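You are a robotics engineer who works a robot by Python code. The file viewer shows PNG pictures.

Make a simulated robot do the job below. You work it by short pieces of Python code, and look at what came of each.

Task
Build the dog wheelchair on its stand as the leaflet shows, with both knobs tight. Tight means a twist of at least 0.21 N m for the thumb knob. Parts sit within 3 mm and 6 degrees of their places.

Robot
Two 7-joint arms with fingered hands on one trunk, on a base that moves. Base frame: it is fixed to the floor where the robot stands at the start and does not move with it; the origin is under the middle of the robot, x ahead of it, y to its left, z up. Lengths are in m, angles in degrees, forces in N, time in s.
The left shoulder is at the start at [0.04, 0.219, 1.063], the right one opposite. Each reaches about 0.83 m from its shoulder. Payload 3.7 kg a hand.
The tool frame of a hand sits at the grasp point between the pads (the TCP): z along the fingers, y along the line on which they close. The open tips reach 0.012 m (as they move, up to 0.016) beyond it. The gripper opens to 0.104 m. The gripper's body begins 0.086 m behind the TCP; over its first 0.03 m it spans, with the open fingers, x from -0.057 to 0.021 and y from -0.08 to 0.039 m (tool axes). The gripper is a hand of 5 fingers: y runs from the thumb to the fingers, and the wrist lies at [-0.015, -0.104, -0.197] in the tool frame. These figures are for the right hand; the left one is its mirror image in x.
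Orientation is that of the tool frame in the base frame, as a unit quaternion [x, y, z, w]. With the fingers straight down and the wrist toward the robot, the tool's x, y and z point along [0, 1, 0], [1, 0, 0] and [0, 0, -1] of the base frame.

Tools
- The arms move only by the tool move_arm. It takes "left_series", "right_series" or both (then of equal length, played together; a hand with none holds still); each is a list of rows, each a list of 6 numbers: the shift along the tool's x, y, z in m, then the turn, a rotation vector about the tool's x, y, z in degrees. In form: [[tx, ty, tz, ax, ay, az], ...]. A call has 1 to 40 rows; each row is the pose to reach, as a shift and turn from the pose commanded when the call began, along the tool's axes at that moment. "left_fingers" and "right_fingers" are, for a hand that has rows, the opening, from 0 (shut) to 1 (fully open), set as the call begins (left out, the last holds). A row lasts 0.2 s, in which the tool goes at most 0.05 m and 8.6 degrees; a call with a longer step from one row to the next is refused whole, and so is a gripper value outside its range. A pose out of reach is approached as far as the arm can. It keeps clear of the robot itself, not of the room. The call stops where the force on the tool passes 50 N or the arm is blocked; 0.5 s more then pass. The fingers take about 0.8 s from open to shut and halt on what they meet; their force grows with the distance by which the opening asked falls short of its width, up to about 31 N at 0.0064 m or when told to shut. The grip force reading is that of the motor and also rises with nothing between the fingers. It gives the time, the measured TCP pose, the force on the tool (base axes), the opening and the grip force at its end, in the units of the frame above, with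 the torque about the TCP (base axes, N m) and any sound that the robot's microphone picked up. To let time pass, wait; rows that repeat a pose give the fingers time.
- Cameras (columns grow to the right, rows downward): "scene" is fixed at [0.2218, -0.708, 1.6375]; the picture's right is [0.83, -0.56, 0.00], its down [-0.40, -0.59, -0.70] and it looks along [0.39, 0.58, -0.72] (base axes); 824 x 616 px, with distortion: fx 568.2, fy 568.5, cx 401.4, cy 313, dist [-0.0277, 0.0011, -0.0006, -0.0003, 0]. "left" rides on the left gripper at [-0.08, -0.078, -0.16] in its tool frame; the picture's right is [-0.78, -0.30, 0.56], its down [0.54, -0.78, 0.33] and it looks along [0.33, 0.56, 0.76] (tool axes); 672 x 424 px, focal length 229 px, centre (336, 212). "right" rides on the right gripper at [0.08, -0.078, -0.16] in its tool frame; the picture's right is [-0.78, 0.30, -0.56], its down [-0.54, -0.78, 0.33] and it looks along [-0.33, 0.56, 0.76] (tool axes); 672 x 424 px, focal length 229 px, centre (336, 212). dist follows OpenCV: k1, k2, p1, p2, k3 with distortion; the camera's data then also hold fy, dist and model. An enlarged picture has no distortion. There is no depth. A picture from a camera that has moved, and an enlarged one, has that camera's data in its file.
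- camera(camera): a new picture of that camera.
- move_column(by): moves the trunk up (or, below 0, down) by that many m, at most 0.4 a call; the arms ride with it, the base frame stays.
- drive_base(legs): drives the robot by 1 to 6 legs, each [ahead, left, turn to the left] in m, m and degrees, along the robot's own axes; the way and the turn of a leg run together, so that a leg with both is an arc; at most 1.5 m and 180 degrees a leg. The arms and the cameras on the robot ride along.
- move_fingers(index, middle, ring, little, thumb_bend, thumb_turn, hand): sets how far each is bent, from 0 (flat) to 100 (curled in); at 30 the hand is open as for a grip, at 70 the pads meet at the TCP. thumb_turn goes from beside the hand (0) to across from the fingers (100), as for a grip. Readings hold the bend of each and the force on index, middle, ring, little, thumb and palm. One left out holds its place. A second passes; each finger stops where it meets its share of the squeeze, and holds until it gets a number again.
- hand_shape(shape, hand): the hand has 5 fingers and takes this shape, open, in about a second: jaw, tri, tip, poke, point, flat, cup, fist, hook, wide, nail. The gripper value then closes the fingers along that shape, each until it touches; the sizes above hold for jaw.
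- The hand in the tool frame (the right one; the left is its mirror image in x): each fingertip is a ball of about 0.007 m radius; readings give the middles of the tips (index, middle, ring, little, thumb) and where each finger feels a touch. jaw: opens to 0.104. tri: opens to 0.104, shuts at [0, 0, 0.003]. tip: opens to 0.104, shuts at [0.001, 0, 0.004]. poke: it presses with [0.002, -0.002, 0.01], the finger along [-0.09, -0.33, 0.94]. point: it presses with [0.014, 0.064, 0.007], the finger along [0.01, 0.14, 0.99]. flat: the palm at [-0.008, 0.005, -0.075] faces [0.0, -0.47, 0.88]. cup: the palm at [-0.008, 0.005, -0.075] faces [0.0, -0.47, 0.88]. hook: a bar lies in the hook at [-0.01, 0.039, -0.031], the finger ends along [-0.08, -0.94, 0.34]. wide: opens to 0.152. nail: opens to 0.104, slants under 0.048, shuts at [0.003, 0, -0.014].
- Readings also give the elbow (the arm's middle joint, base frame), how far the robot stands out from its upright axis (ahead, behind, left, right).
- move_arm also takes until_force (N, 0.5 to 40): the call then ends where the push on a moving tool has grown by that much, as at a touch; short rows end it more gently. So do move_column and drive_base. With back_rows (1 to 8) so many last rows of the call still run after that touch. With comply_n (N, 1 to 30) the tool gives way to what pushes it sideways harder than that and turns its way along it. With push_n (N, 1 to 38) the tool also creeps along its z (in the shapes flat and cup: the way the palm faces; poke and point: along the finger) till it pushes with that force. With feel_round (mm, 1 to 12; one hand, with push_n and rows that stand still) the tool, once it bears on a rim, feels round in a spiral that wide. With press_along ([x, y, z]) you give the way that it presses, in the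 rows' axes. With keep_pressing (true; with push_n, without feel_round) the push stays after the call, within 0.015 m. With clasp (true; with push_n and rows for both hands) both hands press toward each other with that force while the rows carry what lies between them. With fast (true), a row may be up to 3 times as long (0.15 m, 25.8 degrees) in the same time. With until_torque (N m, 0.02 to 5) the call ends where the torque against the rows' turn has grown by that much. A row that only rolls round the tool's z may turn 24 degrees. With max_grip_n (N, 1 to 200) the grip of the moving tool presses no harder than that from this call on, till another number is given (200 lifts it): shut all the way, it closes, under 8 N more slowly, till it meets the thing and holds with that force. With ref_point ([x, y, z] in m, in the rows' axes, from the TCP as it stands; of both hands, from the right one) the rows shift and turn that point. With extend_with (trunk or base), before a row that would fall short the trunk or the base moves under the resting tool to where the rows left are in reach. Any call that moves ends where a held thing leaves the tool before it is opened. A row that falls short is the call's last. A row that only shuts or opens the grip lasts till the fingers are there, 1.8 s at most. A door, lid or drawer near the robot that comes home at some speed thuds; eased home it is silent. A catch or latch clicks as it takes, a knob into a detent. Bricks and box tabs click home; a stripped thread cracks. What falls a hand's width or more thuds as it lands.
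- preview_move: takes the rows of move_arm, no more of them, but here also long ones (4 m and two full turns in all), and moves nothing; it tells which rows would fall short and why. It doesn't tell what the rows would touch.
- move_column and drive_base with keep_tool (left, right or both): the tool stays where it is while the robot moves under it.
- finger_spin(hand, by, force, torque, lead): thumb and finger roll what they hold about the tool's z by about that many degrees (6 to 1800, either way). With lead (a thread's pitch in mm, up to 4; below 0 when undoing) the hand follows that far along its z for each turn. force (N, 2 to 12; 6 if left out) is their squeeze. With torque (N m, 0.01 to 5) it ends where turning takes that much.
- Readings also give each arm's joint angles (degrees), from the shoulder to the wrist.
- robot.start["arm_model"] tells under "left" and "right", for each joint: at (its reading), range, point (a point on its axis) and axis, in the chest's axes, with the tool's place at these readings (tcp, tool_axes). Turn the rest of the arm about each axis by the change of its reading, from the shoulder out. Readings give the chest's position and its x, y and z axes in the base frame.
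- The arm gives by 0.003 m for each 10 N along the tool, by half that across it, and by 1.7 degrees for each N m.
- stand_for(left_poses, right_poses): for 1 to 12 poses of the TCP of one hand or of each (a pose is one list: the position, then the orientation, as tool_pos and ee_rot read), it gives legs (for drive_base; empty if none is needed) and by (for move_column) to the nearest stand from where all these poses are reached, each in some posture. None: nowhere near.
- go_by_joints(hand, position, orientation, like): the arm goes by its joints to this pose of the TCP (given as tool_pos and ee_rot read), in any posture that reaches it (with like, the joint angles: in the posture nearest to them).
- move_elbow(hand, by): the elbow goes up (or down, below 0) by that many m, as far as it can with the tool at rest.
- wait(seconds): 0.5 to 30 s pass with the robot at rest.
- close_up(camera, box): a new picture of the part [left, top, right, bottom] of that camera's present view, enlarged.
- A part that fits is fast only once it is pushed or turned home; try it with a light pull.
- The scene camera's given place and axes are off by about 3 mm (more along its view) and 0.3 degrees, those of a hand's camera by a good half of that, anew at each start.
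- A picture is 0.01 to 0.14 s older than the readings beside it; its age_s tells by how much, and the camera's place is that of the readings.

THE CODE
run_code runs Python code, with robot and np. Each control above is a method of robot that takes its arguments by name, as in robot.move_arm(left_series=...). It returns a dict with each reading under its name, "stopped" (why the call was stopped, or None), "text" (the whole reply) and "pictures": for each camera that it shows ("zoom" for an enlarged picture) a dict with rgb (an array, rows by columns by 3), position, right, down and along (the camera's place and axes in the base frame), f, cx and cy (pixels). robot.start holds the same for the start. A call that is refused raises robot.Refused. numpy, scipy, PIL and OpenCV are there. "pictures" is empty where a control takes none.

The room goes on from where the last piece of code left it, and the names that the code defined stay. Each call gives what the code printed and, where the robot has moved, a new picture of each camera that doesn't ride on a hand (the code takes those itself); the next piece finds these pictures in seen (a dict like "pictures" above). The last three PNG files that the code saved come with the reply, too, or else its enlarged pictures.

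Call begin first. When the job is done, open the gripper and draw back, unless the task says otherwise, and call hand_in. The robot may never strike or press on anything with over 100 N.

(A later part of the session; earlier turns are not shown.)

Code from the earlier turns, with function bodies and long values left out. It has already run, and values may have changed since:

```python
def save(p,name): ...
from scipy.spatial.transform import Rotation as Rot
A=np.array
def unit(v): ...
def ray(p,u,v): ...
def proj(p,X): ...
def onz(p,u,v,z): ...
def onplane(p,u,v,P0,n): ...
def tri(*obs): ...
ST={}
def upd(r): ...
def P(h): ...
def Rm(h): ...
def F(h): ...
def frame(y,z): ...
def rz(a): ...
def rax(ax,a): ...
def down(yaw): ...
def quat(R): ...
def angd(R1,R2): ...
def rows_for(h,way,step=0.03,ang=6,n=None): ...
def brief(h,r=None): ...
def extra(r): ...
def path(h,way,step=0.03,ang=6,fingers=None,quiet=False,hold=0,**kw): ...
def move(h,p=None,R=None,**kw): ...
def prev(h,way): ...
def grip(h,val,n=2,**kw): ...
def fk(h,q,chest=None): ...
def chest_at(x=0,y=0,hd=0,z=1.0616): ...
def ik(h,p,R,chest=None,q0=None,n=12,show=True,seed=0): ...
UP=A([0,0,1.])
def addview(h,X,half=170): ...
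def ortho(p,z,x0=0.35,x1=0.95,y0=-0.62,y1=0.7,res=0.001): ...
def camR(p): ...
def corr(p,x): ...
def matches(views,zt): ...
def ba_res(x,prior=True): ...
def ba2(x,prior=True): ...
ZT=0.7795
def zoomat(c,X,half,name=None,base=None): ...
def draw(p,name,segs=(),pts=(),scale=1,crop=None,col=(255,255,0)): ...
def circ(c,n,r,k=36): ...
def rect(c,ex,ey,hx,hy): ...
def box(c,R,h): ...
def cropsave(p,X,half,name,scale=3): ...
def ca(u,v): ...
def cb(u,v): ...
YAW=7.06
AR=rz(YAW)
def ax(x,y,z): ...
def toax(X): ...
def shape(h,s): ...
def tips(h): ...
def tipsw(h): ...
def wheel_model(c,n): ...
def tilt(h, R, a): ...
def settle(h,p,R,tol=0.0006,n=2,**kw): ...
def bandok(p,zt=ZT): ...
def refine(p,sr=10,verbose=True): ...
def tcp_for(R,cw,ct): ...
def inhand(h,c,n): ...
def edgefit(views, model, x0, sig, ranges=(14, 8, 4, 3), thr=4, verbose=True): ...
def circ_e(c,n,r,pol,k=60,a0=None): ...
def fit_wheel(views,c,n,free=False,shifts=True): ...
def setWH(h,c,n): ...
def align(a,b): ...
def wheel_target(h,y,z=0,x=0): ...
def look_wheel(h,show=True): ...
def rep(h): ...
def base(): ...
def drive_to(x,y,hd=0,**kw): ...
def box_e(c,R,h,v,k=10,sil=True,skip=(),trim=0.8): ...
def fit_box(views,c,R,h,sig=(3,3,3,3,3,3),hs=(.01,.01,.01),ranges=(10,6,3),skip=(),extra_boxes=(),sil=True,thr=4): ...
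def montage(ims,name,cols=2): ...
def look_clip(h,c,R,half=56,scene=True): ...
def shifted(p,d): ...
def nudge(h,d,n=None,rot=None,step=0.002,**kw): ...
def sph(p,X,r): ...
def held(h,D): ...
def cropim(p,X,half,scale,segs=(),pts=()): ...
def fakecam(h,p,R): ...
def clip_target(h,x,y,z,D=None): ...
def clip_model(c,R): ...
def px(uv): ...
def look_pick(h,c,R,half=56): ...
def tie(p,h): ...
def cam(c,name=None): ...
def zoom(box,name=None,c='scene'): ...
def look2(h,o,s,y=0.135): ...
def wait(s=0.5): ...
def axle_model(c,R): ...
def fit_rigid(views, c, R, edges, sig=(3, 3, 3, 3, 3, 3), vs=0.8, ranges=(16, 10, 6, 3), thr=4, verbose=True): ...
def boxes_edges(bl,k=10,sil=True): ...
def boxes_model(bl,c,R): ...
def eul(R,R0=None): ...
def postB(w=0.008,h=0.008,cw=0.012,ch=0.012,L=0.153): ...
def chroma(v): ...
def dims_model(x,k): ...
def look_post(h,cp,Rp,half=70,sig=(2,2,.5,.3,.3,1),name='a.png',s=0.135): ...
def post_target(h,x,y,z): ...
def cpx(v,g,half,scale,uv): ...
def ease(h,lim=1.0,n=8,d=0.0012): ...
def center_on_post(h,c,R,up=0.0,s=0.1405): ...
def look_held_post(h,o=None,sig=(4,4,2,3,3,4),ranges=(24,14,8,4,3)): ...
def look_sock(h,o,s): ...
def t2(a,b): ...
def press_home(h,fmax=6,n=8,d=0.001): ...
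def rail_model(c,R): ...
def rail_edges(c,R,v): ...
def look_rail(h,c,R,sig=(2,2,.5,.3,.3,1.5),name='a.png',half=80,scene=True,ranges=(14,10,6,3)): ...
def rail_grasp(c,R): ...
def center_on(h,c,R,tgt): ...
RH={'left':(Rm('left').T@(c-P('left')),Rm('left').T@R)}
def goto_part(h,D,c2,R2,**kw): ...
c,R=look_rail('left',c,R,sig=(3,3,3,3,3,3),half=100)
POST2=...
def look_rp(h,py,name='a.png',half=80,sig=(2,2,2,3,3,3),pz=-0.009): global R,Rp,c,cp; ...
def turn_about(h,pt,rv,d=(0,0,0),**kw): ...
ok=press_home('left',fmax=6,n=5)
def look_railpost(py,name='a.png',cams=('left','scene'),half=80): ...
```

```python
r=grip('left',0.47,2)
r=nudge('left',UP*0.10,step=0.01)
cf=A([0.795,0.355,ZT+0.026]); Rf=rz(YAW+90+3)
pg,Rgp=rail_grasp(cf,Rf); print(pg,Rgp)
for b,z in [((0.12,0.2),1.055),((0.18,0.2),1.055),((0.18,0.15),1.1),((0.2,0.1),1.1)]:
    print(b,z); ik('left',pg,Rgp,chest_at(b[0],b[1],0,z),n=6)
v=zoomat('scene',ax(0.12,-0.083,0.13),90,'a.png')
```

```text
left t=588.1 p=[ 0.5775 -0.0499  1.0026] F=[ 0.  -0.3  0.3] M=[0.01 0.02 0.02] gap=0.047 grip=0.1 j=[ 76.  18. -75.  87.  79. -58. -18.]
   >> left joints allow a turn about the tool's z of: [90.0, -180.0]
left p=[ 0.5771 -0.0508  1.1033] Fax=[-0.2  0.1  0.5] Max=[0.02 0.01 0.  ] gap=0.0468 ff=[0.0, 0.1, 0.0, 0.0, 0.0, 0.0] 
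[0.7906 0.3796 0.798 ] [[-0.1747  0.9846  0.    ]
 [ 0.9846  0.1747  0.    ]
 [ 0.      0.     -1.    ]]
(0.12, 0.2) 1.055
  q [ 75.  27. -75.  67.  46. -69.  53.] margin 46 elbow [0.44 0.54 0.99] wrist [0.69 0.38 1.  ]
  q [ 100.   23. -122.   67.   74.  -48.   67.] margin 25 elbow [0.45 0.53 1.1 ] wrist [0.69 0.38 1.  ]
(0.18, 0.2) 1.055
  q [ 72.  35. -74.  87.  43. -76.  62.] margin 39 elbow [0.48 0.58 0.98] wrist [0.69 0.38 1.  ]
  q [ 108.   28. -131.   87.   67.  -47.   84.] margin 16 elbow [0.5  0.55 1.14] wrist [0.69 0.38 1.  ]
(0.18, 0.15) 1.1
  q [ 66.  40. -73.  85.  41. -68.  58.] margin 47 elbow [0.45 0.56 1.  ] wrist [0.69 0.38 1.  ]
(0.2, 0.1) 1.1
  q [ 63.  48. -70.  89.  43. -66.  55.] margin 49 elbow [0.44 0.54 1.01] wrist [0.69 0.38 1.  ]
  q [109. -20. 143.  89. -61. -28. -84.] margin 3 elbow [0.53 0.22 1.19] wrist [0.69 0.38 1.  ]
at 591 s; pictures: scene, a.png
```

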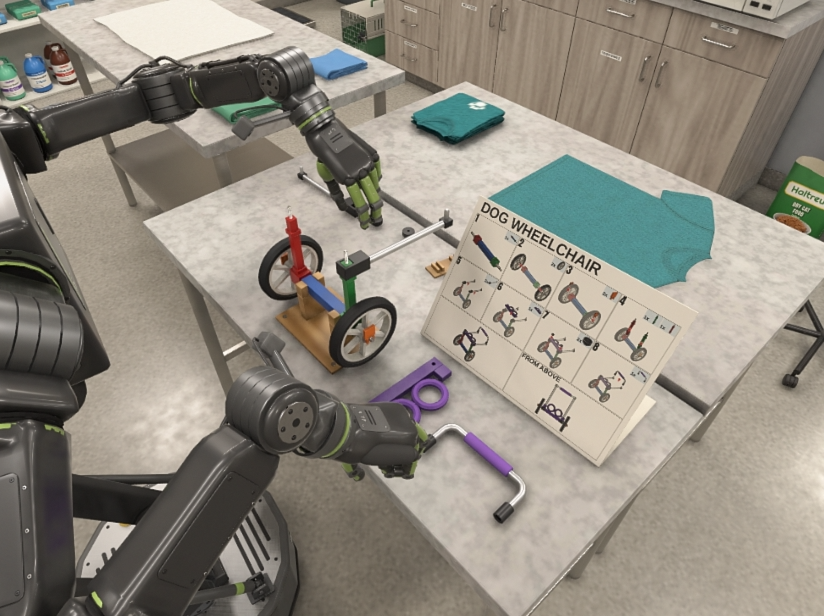

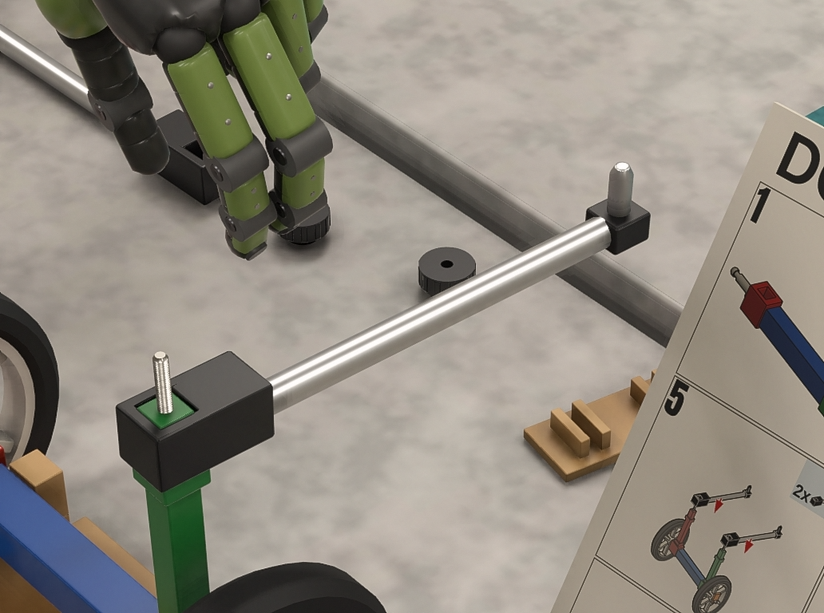

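```python
ik('left',pg,Rgp,chest_at(0.14,0.13,0,1.2166),n=5)
r=path('left',[(A([0.577,-0.05,1.13]),None),(A([0.6,0.15,1.13]),down(-45)),(A([0.66,0.28,1.08]),Rgp)],step=0.03,ang=6)
print(P('right'))
drive_to(0.14,0.13,0)
print(P('right'))
r=move('left',pg+UP*0.07,Rgp,step=0.025)
wait(0.5)
c,R=look_rail('left',cf,Rf,sig=(8,8,.3,.3,.3,4),half=90,ranges=(30,20,10,6,3))
```

```text
q [ 55.  28. -65.  58.  34. -51.  47.] margin 51 elbow [0.42 0.48 1.06] wrist [0.69 0.38 1.  ]
  q [  75.   29. -108.   58.   53.  -38.   67.] margin 39 elbow [0.45 0.49 1.14] wrist [0.69 0.38 1.  ]
  q [ 83. -19. 129.  58. -69. -23. -58.] margin 4 elbow [0.48 0.26 1.17] wrist [0.69 0.38 1.  ]
  q [ 48.  24. -48.  58.  26. -55.  39.] margin 47 elbow [0.41 0.47 1.03] wrist [0.69 0.38 1.  ]
left t=594.7 p=[0.6593 0.281  1.0808] F=[-0.5  1.  -0.1] M=[-0.01  0.01 -0.01] gap=0.0468 grip=0.2 j=[ 85.  47. -72.  93.  57. -82.  53.]
   >> left joints allow a turn about the tool's z of: [110.0, -110.0]
[ 0.3931 -0.4039  1.0176]
base [ 0.1407  0.131  -0.1   ] None
[ 0.4619 -0.2964  1.0186]
left t=598.8 p=[0.7901 0.3804 0.8698] F=[-0.1  1.2 -0.2] M=[0.01 0.01 0.  ] gap=0.0468 grip=0.1 j=[ 66.  35. -78.  68.  43. -56.  54.]
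   >> left joints allow a turn about the tool's z of: [70.0, -70.0]
   err mm [-0.5  0.8  1.8] deg 0.28
edgefit n 158 med px 0.26 inl 0.89 x [ -2.43  -10.816  -0.025  -0.568   0.646  -1.038  -0.61    0.932   0.883   0.021  -0.052  -0.06 ]
shift [-3.  -9.9  0.9] eul [ 0.73  0.45 91.96] tips [[27.5, -35.7, 58.0], [42.9, -34.0, 58.8], [33.4, 28.6, 58.6]]
at 599 s; pictures: scene, a.png
```

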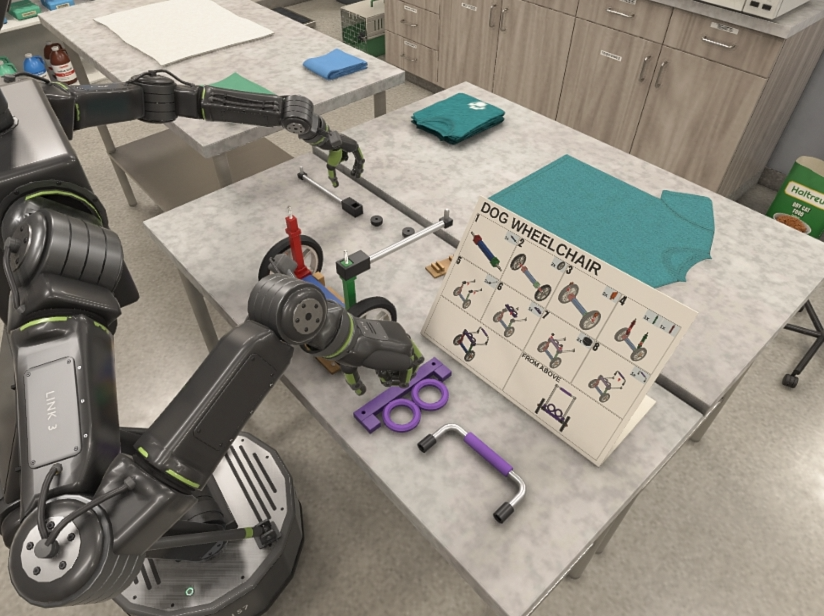

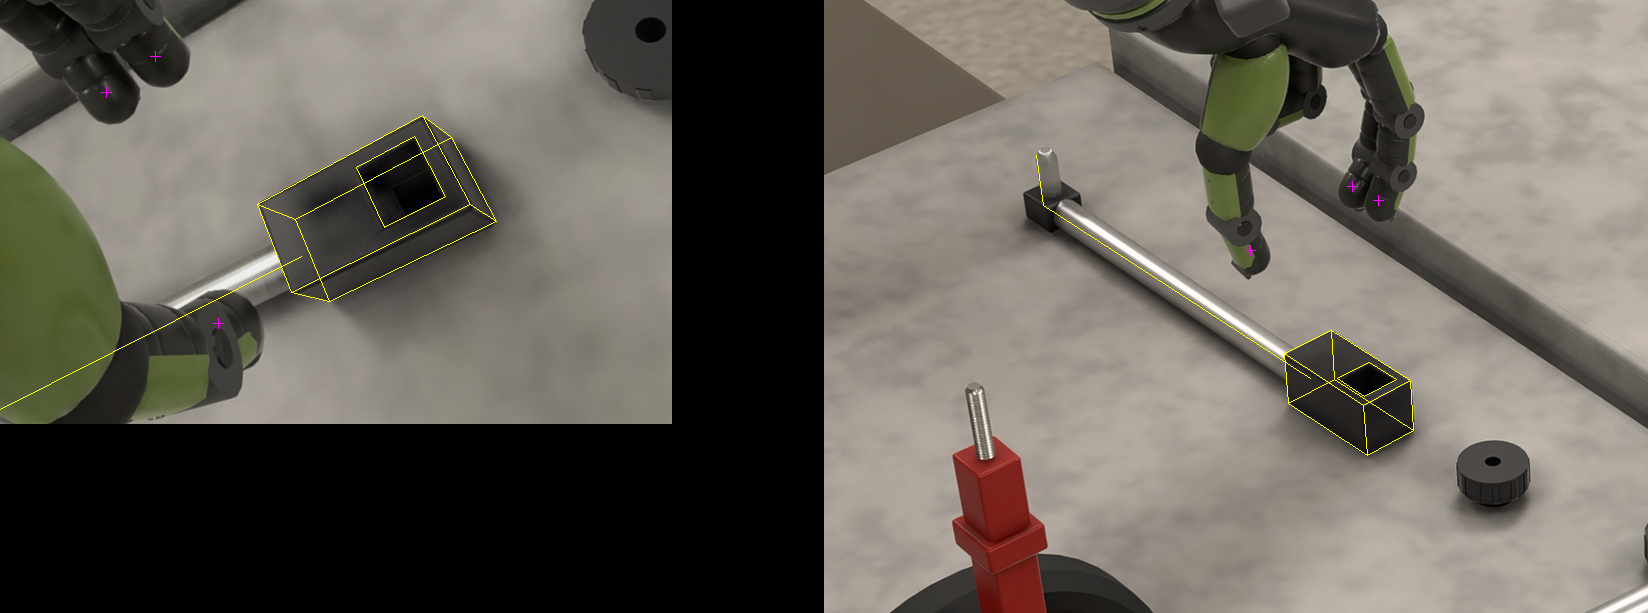

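```python
R=rz(np.degrees(np.arctan2(R[1,0],R[0,0]))-0.5)
pg,Rgp=rail_grasp(c,R)
r=move('left',pg+UP*0.025,Rgp,step=0.012)
wait(0.5)
c,R=look_rail('left',c,R,sig=(2,2,.5,.3,.3,1))
d=center_on('left',c,R,[0.0255,0,-0.0115]); print(d*1000)
```

```text
left t=600.4 p=[0.7875 0.3683 0.8249] F=[-0.7 -0.1  0.4] M=[-0.01  0.02 -0.02] gap=0.0468 grip=0.0 j=[ 63.  32. -80.  63.  41. -50.  55.]
   >> left joints allow a turn about the tool's z of: [30.0, -60.0]
   err mm [-0.8 -1.5  1. ] deg 0.32
edgefit n 160 med px 0.34 inl 0.88 x [ 0.153 -1.721 -0.238 -0.584  0.724  0.268 -0.096  0.45  -0.434  0.007 -0.057 -0.068]
shift [ 0.1 -1.3 -0.7] eul [ 0.8   0.47 91.74] tips [[17.2, -31.9, 14.7], [32.7, -30.6, 15.7], [24.7, 32.3, 15.2]]
[  0.0619   0.4813 -26.7171]
at 601 s; pictures: scene, a.png
```

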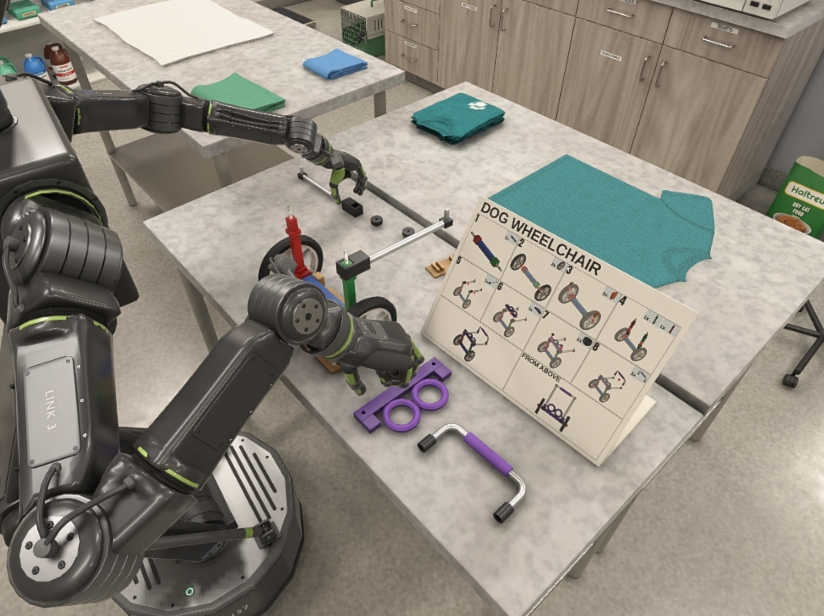

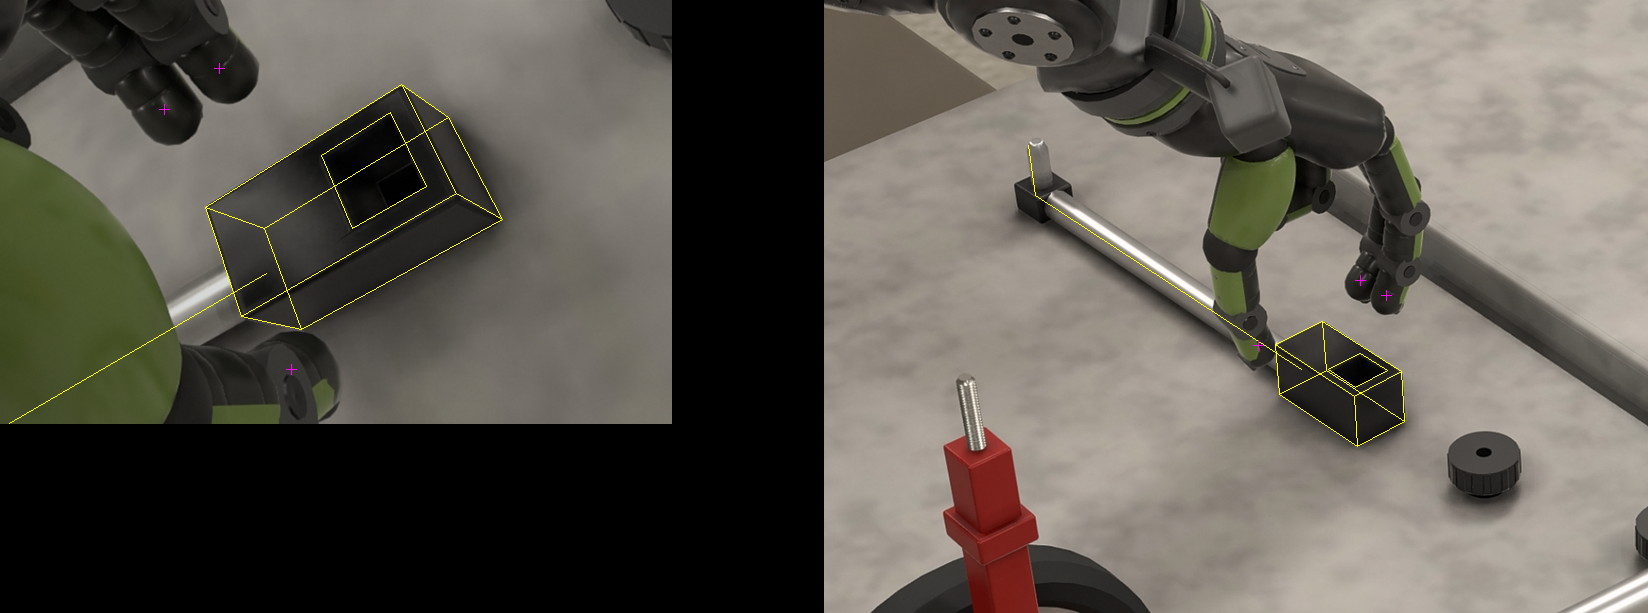

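```python
r=nudge('left',d,step=0.004,until_force=3)
wait(0.5)
c,R=look_rail('left',c,R,sig=(2,2,.5,.3,.3,1))
d=center_on('left',c,R,[0.0255,0,-0.0115]); print(d*1000)
if np.linalg.norm(d)>0.0012: r=nudge('left',d*0.8,hold=1,until_force=3)
r=grip('left',0,3,max_grip_n=7)
r=grip('left',0,3,max_grip_n=25)
print(ST['left_finger forces'])
r=nudge('left',UP*0.025,step=0.004)
wait(0.5)
c,R=look_rail('left',c+UP*0.025,R,sig=(2,2,2,3,3,2),name='b.png')
RH['left']=(Rm('left').T@(c-P('left')),Rm('left').T@R)
```

```text
left p=[0.7881 0.3681 0.7971] Fax=[ 0.6 -0.3 -0.2] Max=[ 0.01 -0.02  0.  ] gap=0.0468 ff=[0.0, 0.0, 0.0, 0.0, 0.1, 0.0] 
edgefit n 159 med px 0.28 inl 0.89 x [ 0.318  0.158 -0.038 -0.226  0.234 -0.126  0.507  0.056 -0.9   -0.013  0.001  0.022]
shift [ 0.8  0.2 -0.9] eul [ 1.07  0.66 91.61] tips [[17.9, -32.8, -12.0], [33.4, -31.4, -10.9], [25.2, 31.4, -11.7]]
[-0.3416  0.0123  0.0942]
left t=605.2 p=[0.7881 0.368  0.797 ] F=[ 0.9  1.  -0.6] M=[ 0.01 -0.03 -0.02] gap=0.0221 grip=6.8 j=[ 61.  29. -80.  58.  40. -46.  54.]
   >> left joints allow a turn about the tool's z of: [20.0, -60.0]
left t=606.3 p=[0.7882 0.3679 0.7969] F=[ 0.3  0.4 -0.7] M=[-0.02 -0.01 -0.06] gap=0.0203 grip=25.2 j=[ 61.  29. -80.  58.  40. -46.  54.]
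   >> left joints allow a turn about the tool's z of: [20.0, -60.0]
[12.7, 11.9, 0.1, 0.1, 24.5, 0.0]
left p=[0.7878 0.3702 0.8235] Fax=[-0.1 -0.6 -0.7] Max=[-0.06  0.01  0.01] gap=0.0195 ff=[11.1, 13.2, 0.0, 0.0, 24.5, 0.0] 
edgefit n 130 med px 0.39 inl 0.88 x [-1.061  1.688  1.234 -2.912  0.818 -1.043 -0.571  0.408  0.408 -0.001  0.022  0.011]
shift [-1.6  2.1  1.6] eul [ 2.29  3.42 90.61] tips [[17.8, -19.8, -11.1], [32.6, -18.9, -10.0], [24.5, 17.0, -11.3]]
at 609 s; pictures: scene, a.png, b.png
```

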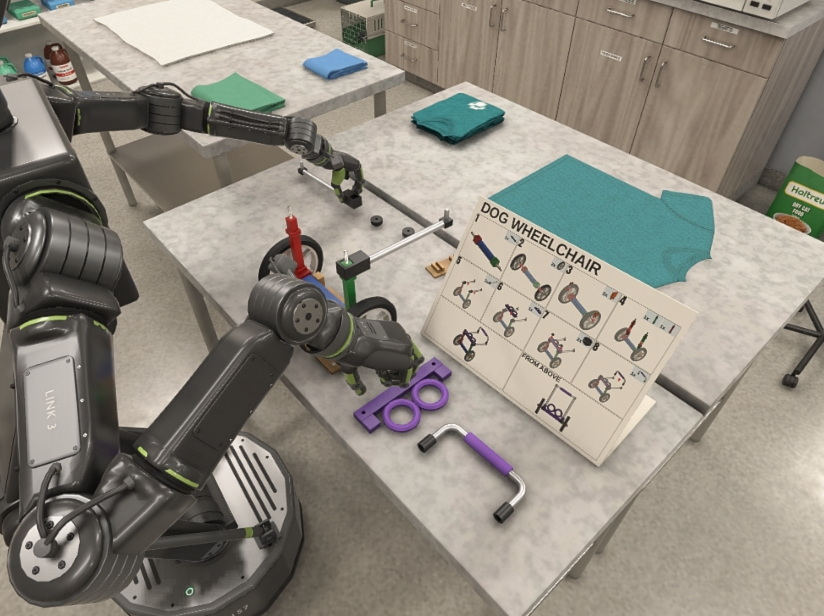

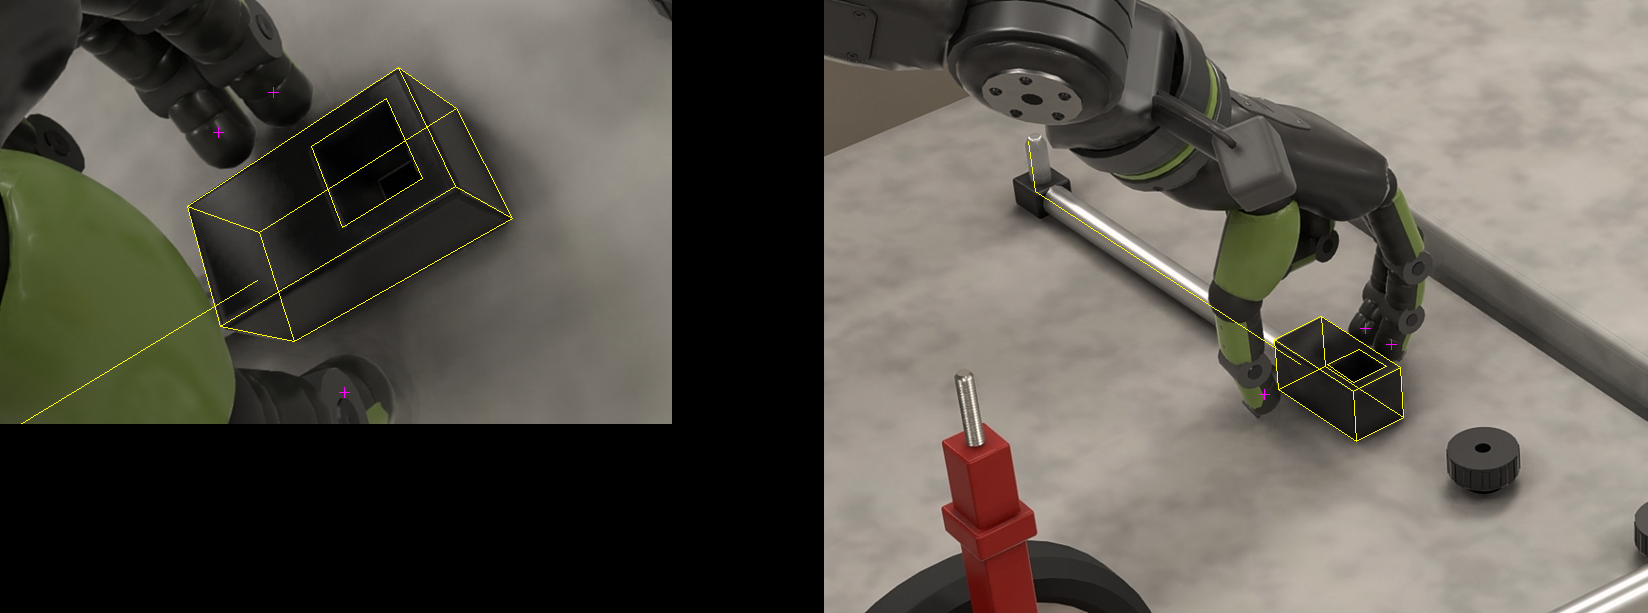

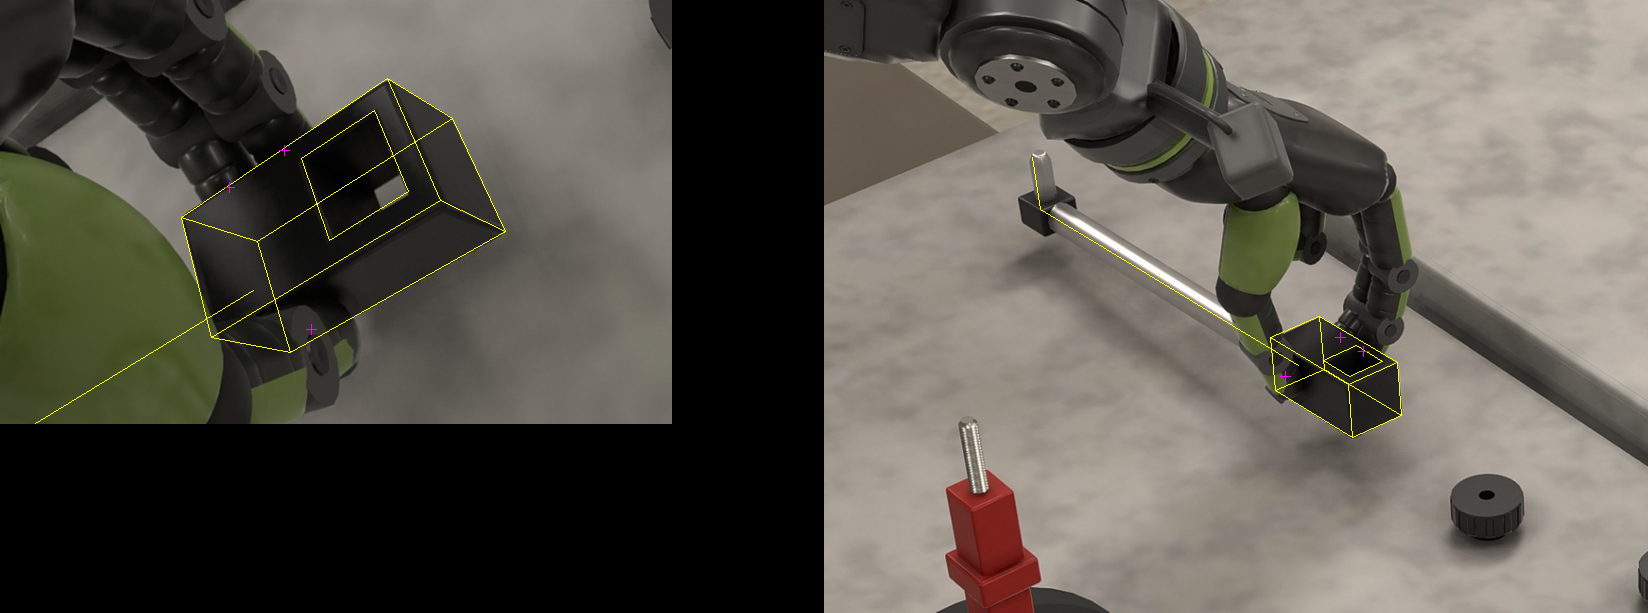

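```python
r=path('left',[(P('left')+A([-0.02,0,0.12]),None),(A([0.70,0.36,1.10]),None)],step=0.015,ang=4)
r=path('left',[(A([0.66,0.33,1.10]),down(YAW-45)),(A([0.64,0.30,1.10]),down(YAW-90))],step=0.015,ang=4)
drive_to(0.06,0.06,0)
wait(0.5)
c,R=held('left',RH)
c,R=look_rail('left',c,R,sig=(3,3,3,4,4,3))
RH['left']=(Rm('left').T@(c-P('left')),Rm('left').T@R)
r=goto_part('left',RH,ax(0,0.0875,0.169+0.026+0.012),AR,step=0.01,ang=2)
wait(0.5)
vs=look_rp('left',0.0875,half=100,sig=(3,3,3,3,3,3))
```

```text
left t=613.3 p=[0.7    0.3597 1.099 ] F=[-1.  -0.4  0.2] M=[-0.05 -0.02 -0.02] gap=0.0199 grip=24.9 j=[ 86.  48. -70. 101.  58. -87.  57.]
   >> left joints allow a turn about the tool's z of: [130.0, -130.0]
left t=618.4 p=[0.6389 0.3006 1.0991] F=[ 0.4  0.7 -0.4] M=[-0.04  0.01  0.  ] gap=0.0199 grip=25.3 j=[ 81.  45. -61.  87. 107. -84. -41.]
   >> left joints allow a turn about the tool's z of: [120.0, -220.0]
base [ 0.0621  0.0625 -0.3   ] None
edgefit n 126 med px 0.32 inl 0.84 x [ 0.628  1.034 -0.825 -2.898  0.819  1.948 -0.961 -0.966  1.666  0.045  0.049 -0.075]
shift [-0.3  0.1  0.8] eul [-0.8   4.89  0.91] tips [[15.9, -18.6, -10.5], [33.3, -18.6, -11.2], [25.4, 17.8, -9.8]]
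left t=623.4 p=[0.5598 0.1209 1.0646] F=[ 1.  -0.1 -1. ] M=[-0.02  0.02  0.04] gap=0.02 grip=25.2 j=[ 80.  34. -67.  93.  95. -73. -30.]
   >> left joints allow a turn about the tool's z of: [140.0, -210.0]
   err mm [1.8 1.3 0.1] deg 0.21
edgefit n 128 med px 0.41 inl 0.88 x [-0.74  -0.883 -0.399  1.088  0.142  0.081  0.247  0.028  0.424 -0.255 -0.037 -0.428]
edgefit n 219 med px 0.52 inl 0.74 x [ 1.288  0.219  0.039  0.132 -0.318 -4.741  0.269 -0.307 -0.044 -0.256  0.309  0.044]
rail [  1.0658  87.9937 206.4698] [1.02 0.12 0.25] sh [[0.2, 0.0, 0.4], [-0.3, -0.0, -0.4]]
tenon top [  0.4092  87.3518 144.0359] [ 0.11 -0.33 -4.74] sh [[0.3, -0.3, -0.0], [-0.3, 0.3, 0.0]]
 view 0 rail bottom - tenon top [ 0.6  1.4 36.9]
 view 1 rail bottom - tenon top [ 0.6  0.8 36. ]
at 624 s; pictures: scene, a.png, b.png
```

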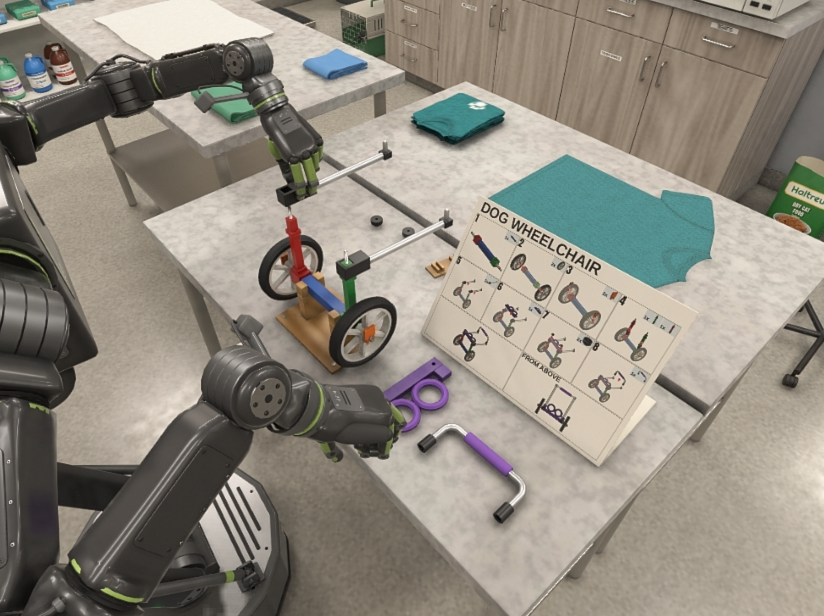

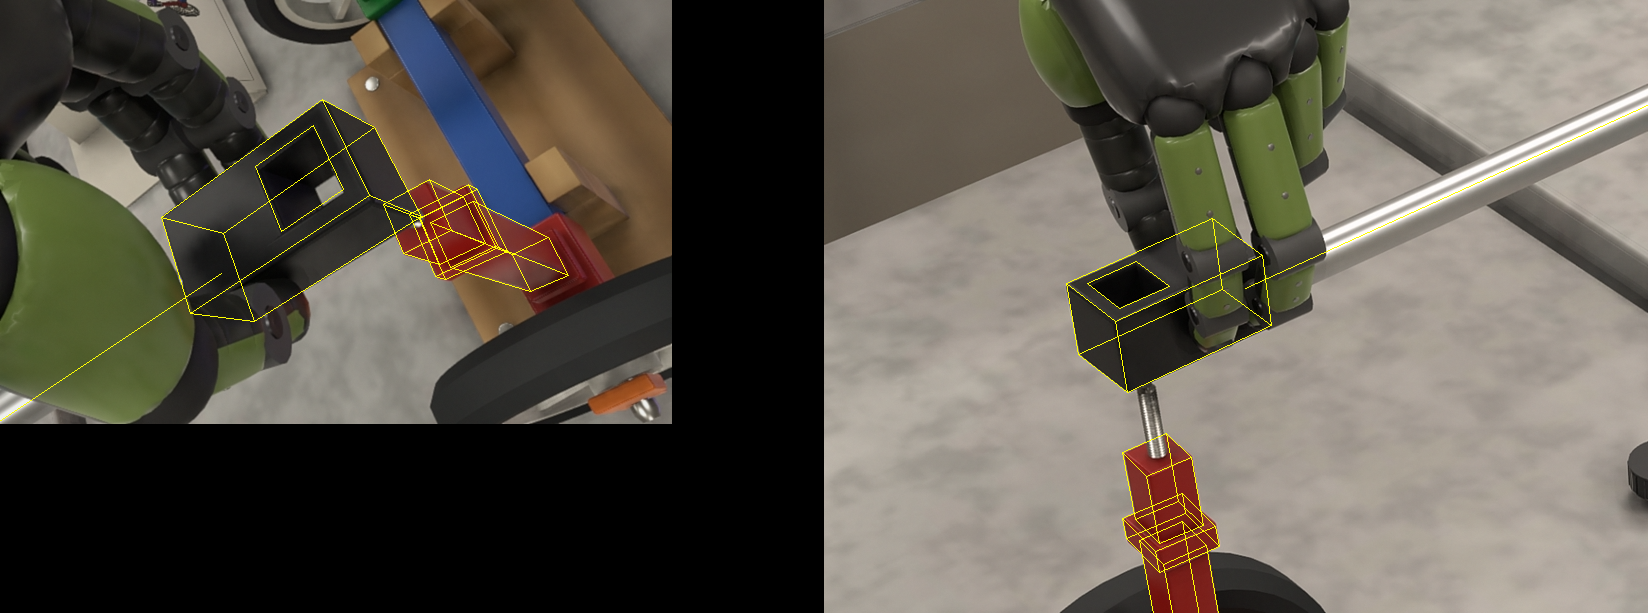

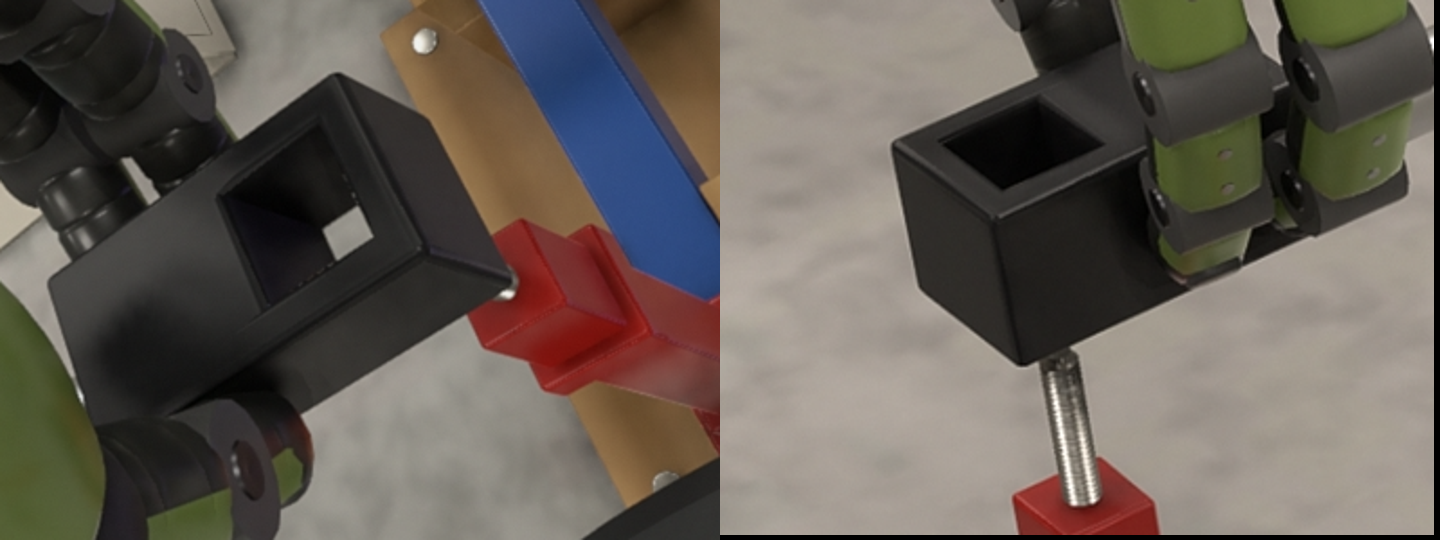

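```python
top0=ax(0,0.0875,0.125)
v1=[zoomat('left',top0,56),zoomat('scene',top0,69),zoomat('right',top0,56)]
cp0=ax(0.0004,0.0873,-0.009)
for k,v in enumerate(v1):
  for vv,th in((chroma(v),2),(v,3)):
    cp,Rp,shp=fit_rigid([vv],cp0,AR,boxes_edges(POST2,k=20),sig=(3,3,0.1,.3,.3,3),ranges=(10,6,3),vs=1.5,thr=th)
    print(k,toax(cp+Rp@A([0,0,0.153]))*1000,eul(Rp))
  v['fit']=(cp,Rp)
montage([cropim(v,top0,[140,110,80][k],[2.5,3.2,4.4][k],segs=boxes_model(POST2,v['fit'][0],AR)) for k,v in enumerate(v1)],'a.png')
montage([cropim(v,top0,[140,110,80][k],[2.5,3.2,4.4][k]) for k,v in enumerate(v1)],'b.png')
```

```text
edgefit n 116 med px 0.41 inl 0.76 x [ 1.466 -0.549 -0.025 -0.069 -0.378 -3.156  0.    -0.    -0.   ]
0 [  0.8166  86.9095 143.972 ] [-0.11 -0.37 -3.16]
edgefit n 117 med px 0.44 inl 0.78 x [ 1.658 -0.487 -0.018 -0.042 -0.426 -3.255  0.    -0.    -0.   ]
0 [  0.8788  86.8958 143.9782] [-0.08 -0.42 -3.25]
edgefit n 198 med px 0.4 inl 0.82 x [-0.352  0.351 -0.016 -0.002  0.069 -6.47  -0.     0.    -0.   ]
1 [  0.2769  87.6639 143.9838] [ 0.    0.07 -6.47]
edgefit n 208 med px 0.47 inl 0.8 x [-0.31  -0.189  0.004 -0.198  0.045 -5.211 -0.    -0.     0.   ]
1 [  0.2763  87.65   144.0035] [-0.19  0.06 -5.21]
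numpy/_core/fromnumeric.py:3860: RuntimeWarning: Mean of empty slice.
  return _methods._mean(a, axis=axis, dtype=dtype,
numpy/_core/_methods.py:144: RuntimeWarning: invalid value encountered in scalar divide
  ret = ret.dtype.type(ret / rcount)
code30:26: RuntimeWarning: Mean of empty slice.
  if verbose: print('edgefit n',len(e),'med px',np.median(e).round(2),'inl',(e<1).mean().round(2),'x',x.round(3))
edgefit n 0 med px nan inl nan x [0. 0. 0. 0. 0. 0. 0. 0. 0.]
2 [  0.4  87.3 144. ] [0. 0. 0.]
edgefit n 0 med px nan inl nan x [0. 0. 0. 0. 0. 0. 0. 0. 0.]
2 [  0.4  87.3 144. ] [0. 0. 0.]
at 624 s; pictures: a.png, b.png
```

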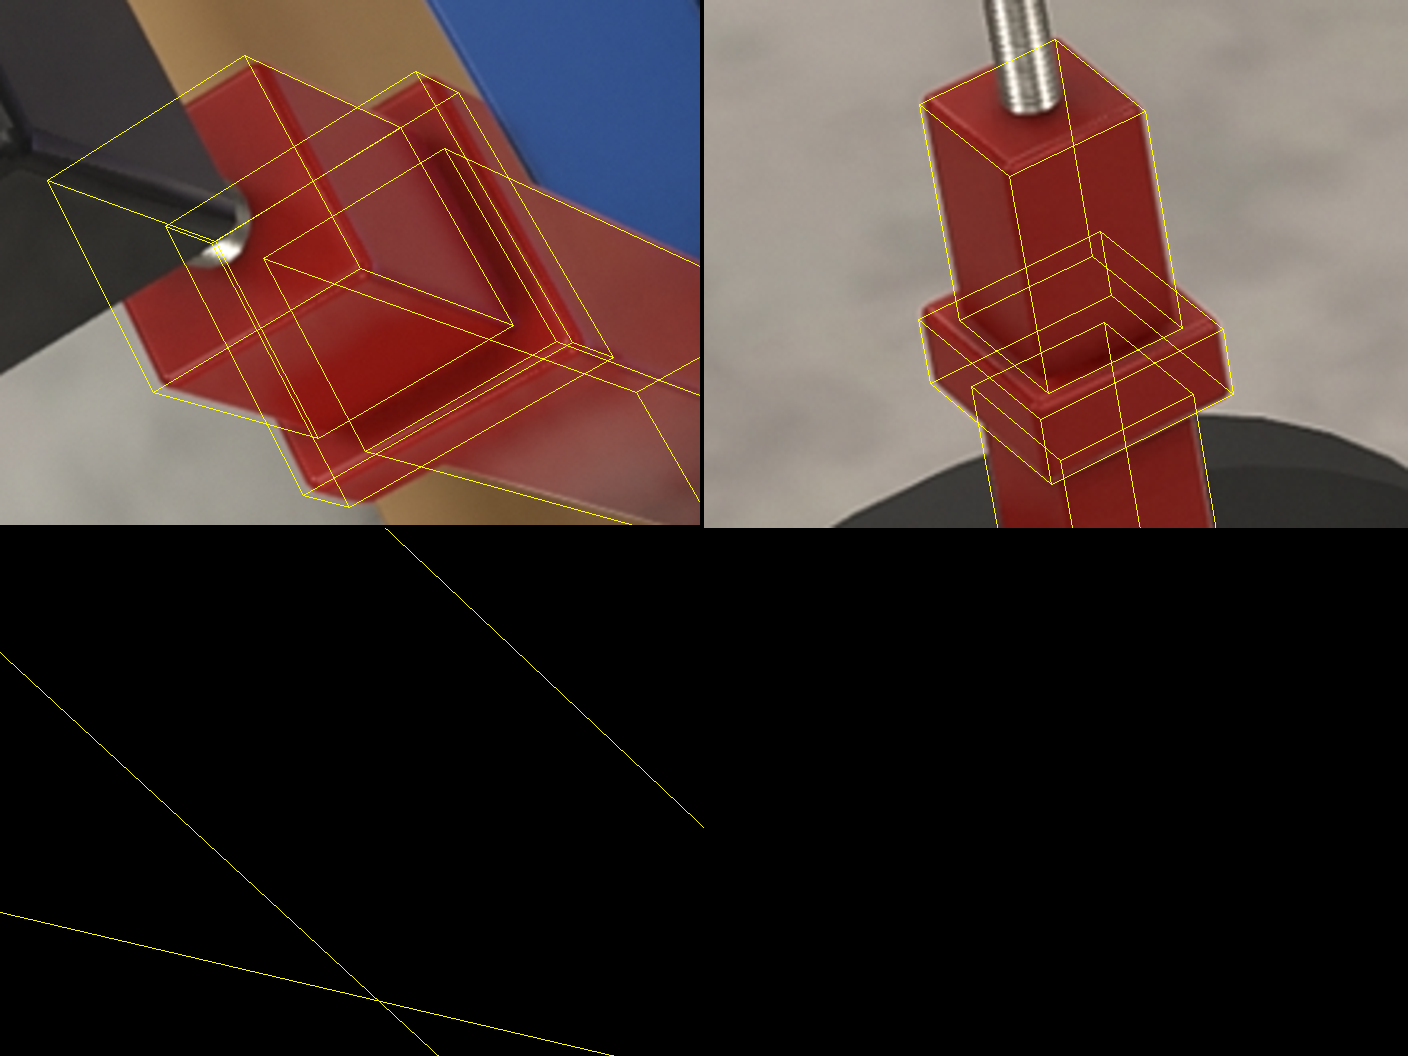

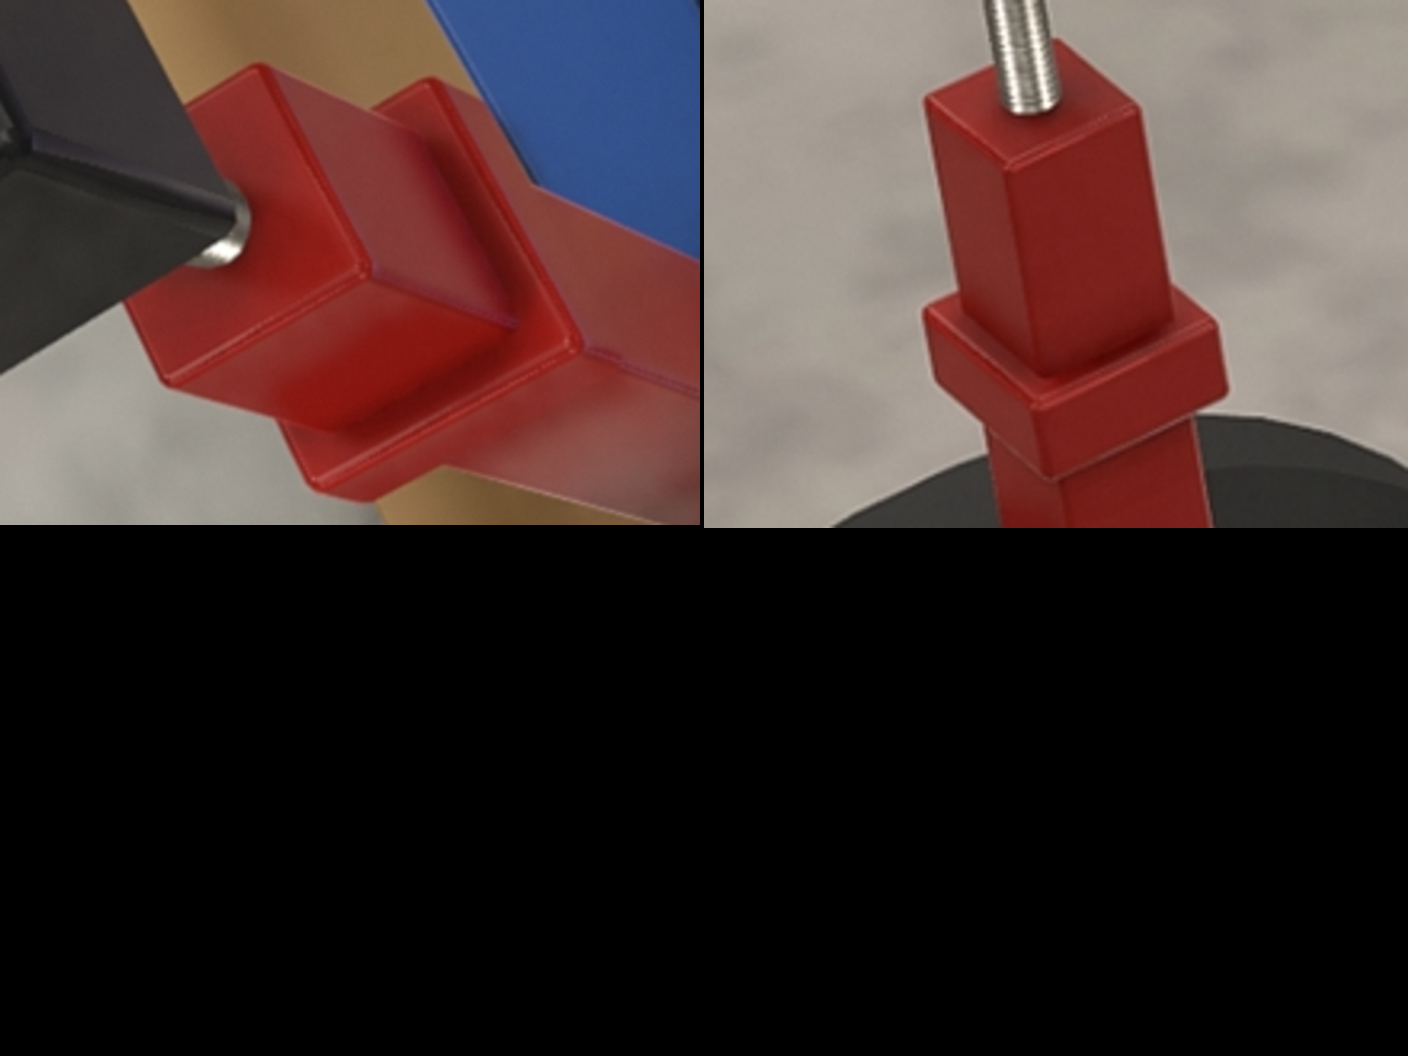

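```python
POST2=[((0, 0, 0.0778), (0.0076, 0.0076, 0.041), ((2, 1), (2, -1))), ((0, 0, 0.123), (0.0105, 0.0105, 0.004), ()), ((0, 0, 0.1401), (0.0076, 0.0076, 0.0131), ((2, -1),))]
r=nudge('left',AR@A([-0.0006,-0.0008,-0.031]),rot=AR@A([-0.5,0,0]),step=0.004,until_force=3)
wait(0.5)
vs=look_rp('left',0.0875)
```

```text
left p=[0.5587 0.1203 1.0344] Fax=[ 0.   0.3 -0.8] Max=[-0.03  0.03  0.01] gap=0.02 ff=[12.3, 12.4, 0.0, 0.1, 24.7, 0.0] 
edgefit n 125 med px 0.4 inl 0.88 x [-0.467 -0.364 -0.43   0.358  0.064 -0.029  0.225 -0.023  0.175 -0.236  0.015 -0.185]
edgefit n 201 med px 0.32 inl 0.81 x [ 0.362 -0.119 -0.121 -0.062  0.068 -1.76   0.205 -0.178 -0.104 -0.202  0.176  0.103]
rail [  0.5674  87.055  176.0756] [ 1.21 -0.1   0.33] sh [[0.2, -0.0, 0.2], [-0.2, 0.0, -0.2]]
tenon top [  0.5464  87.475  143.8787] [-0.05  0.07 -1.76] sh [[0.2, -0.2, -0.1], [-0.2, 0.2, 0.1]]
 view 0 rail bottom - tenon top [0.1 0.3 6.5]
 view 1 rail bottom - tenon top [ 0.  -0.   5.9]
at 627 s; pictures: scene, a.png, b.png
```

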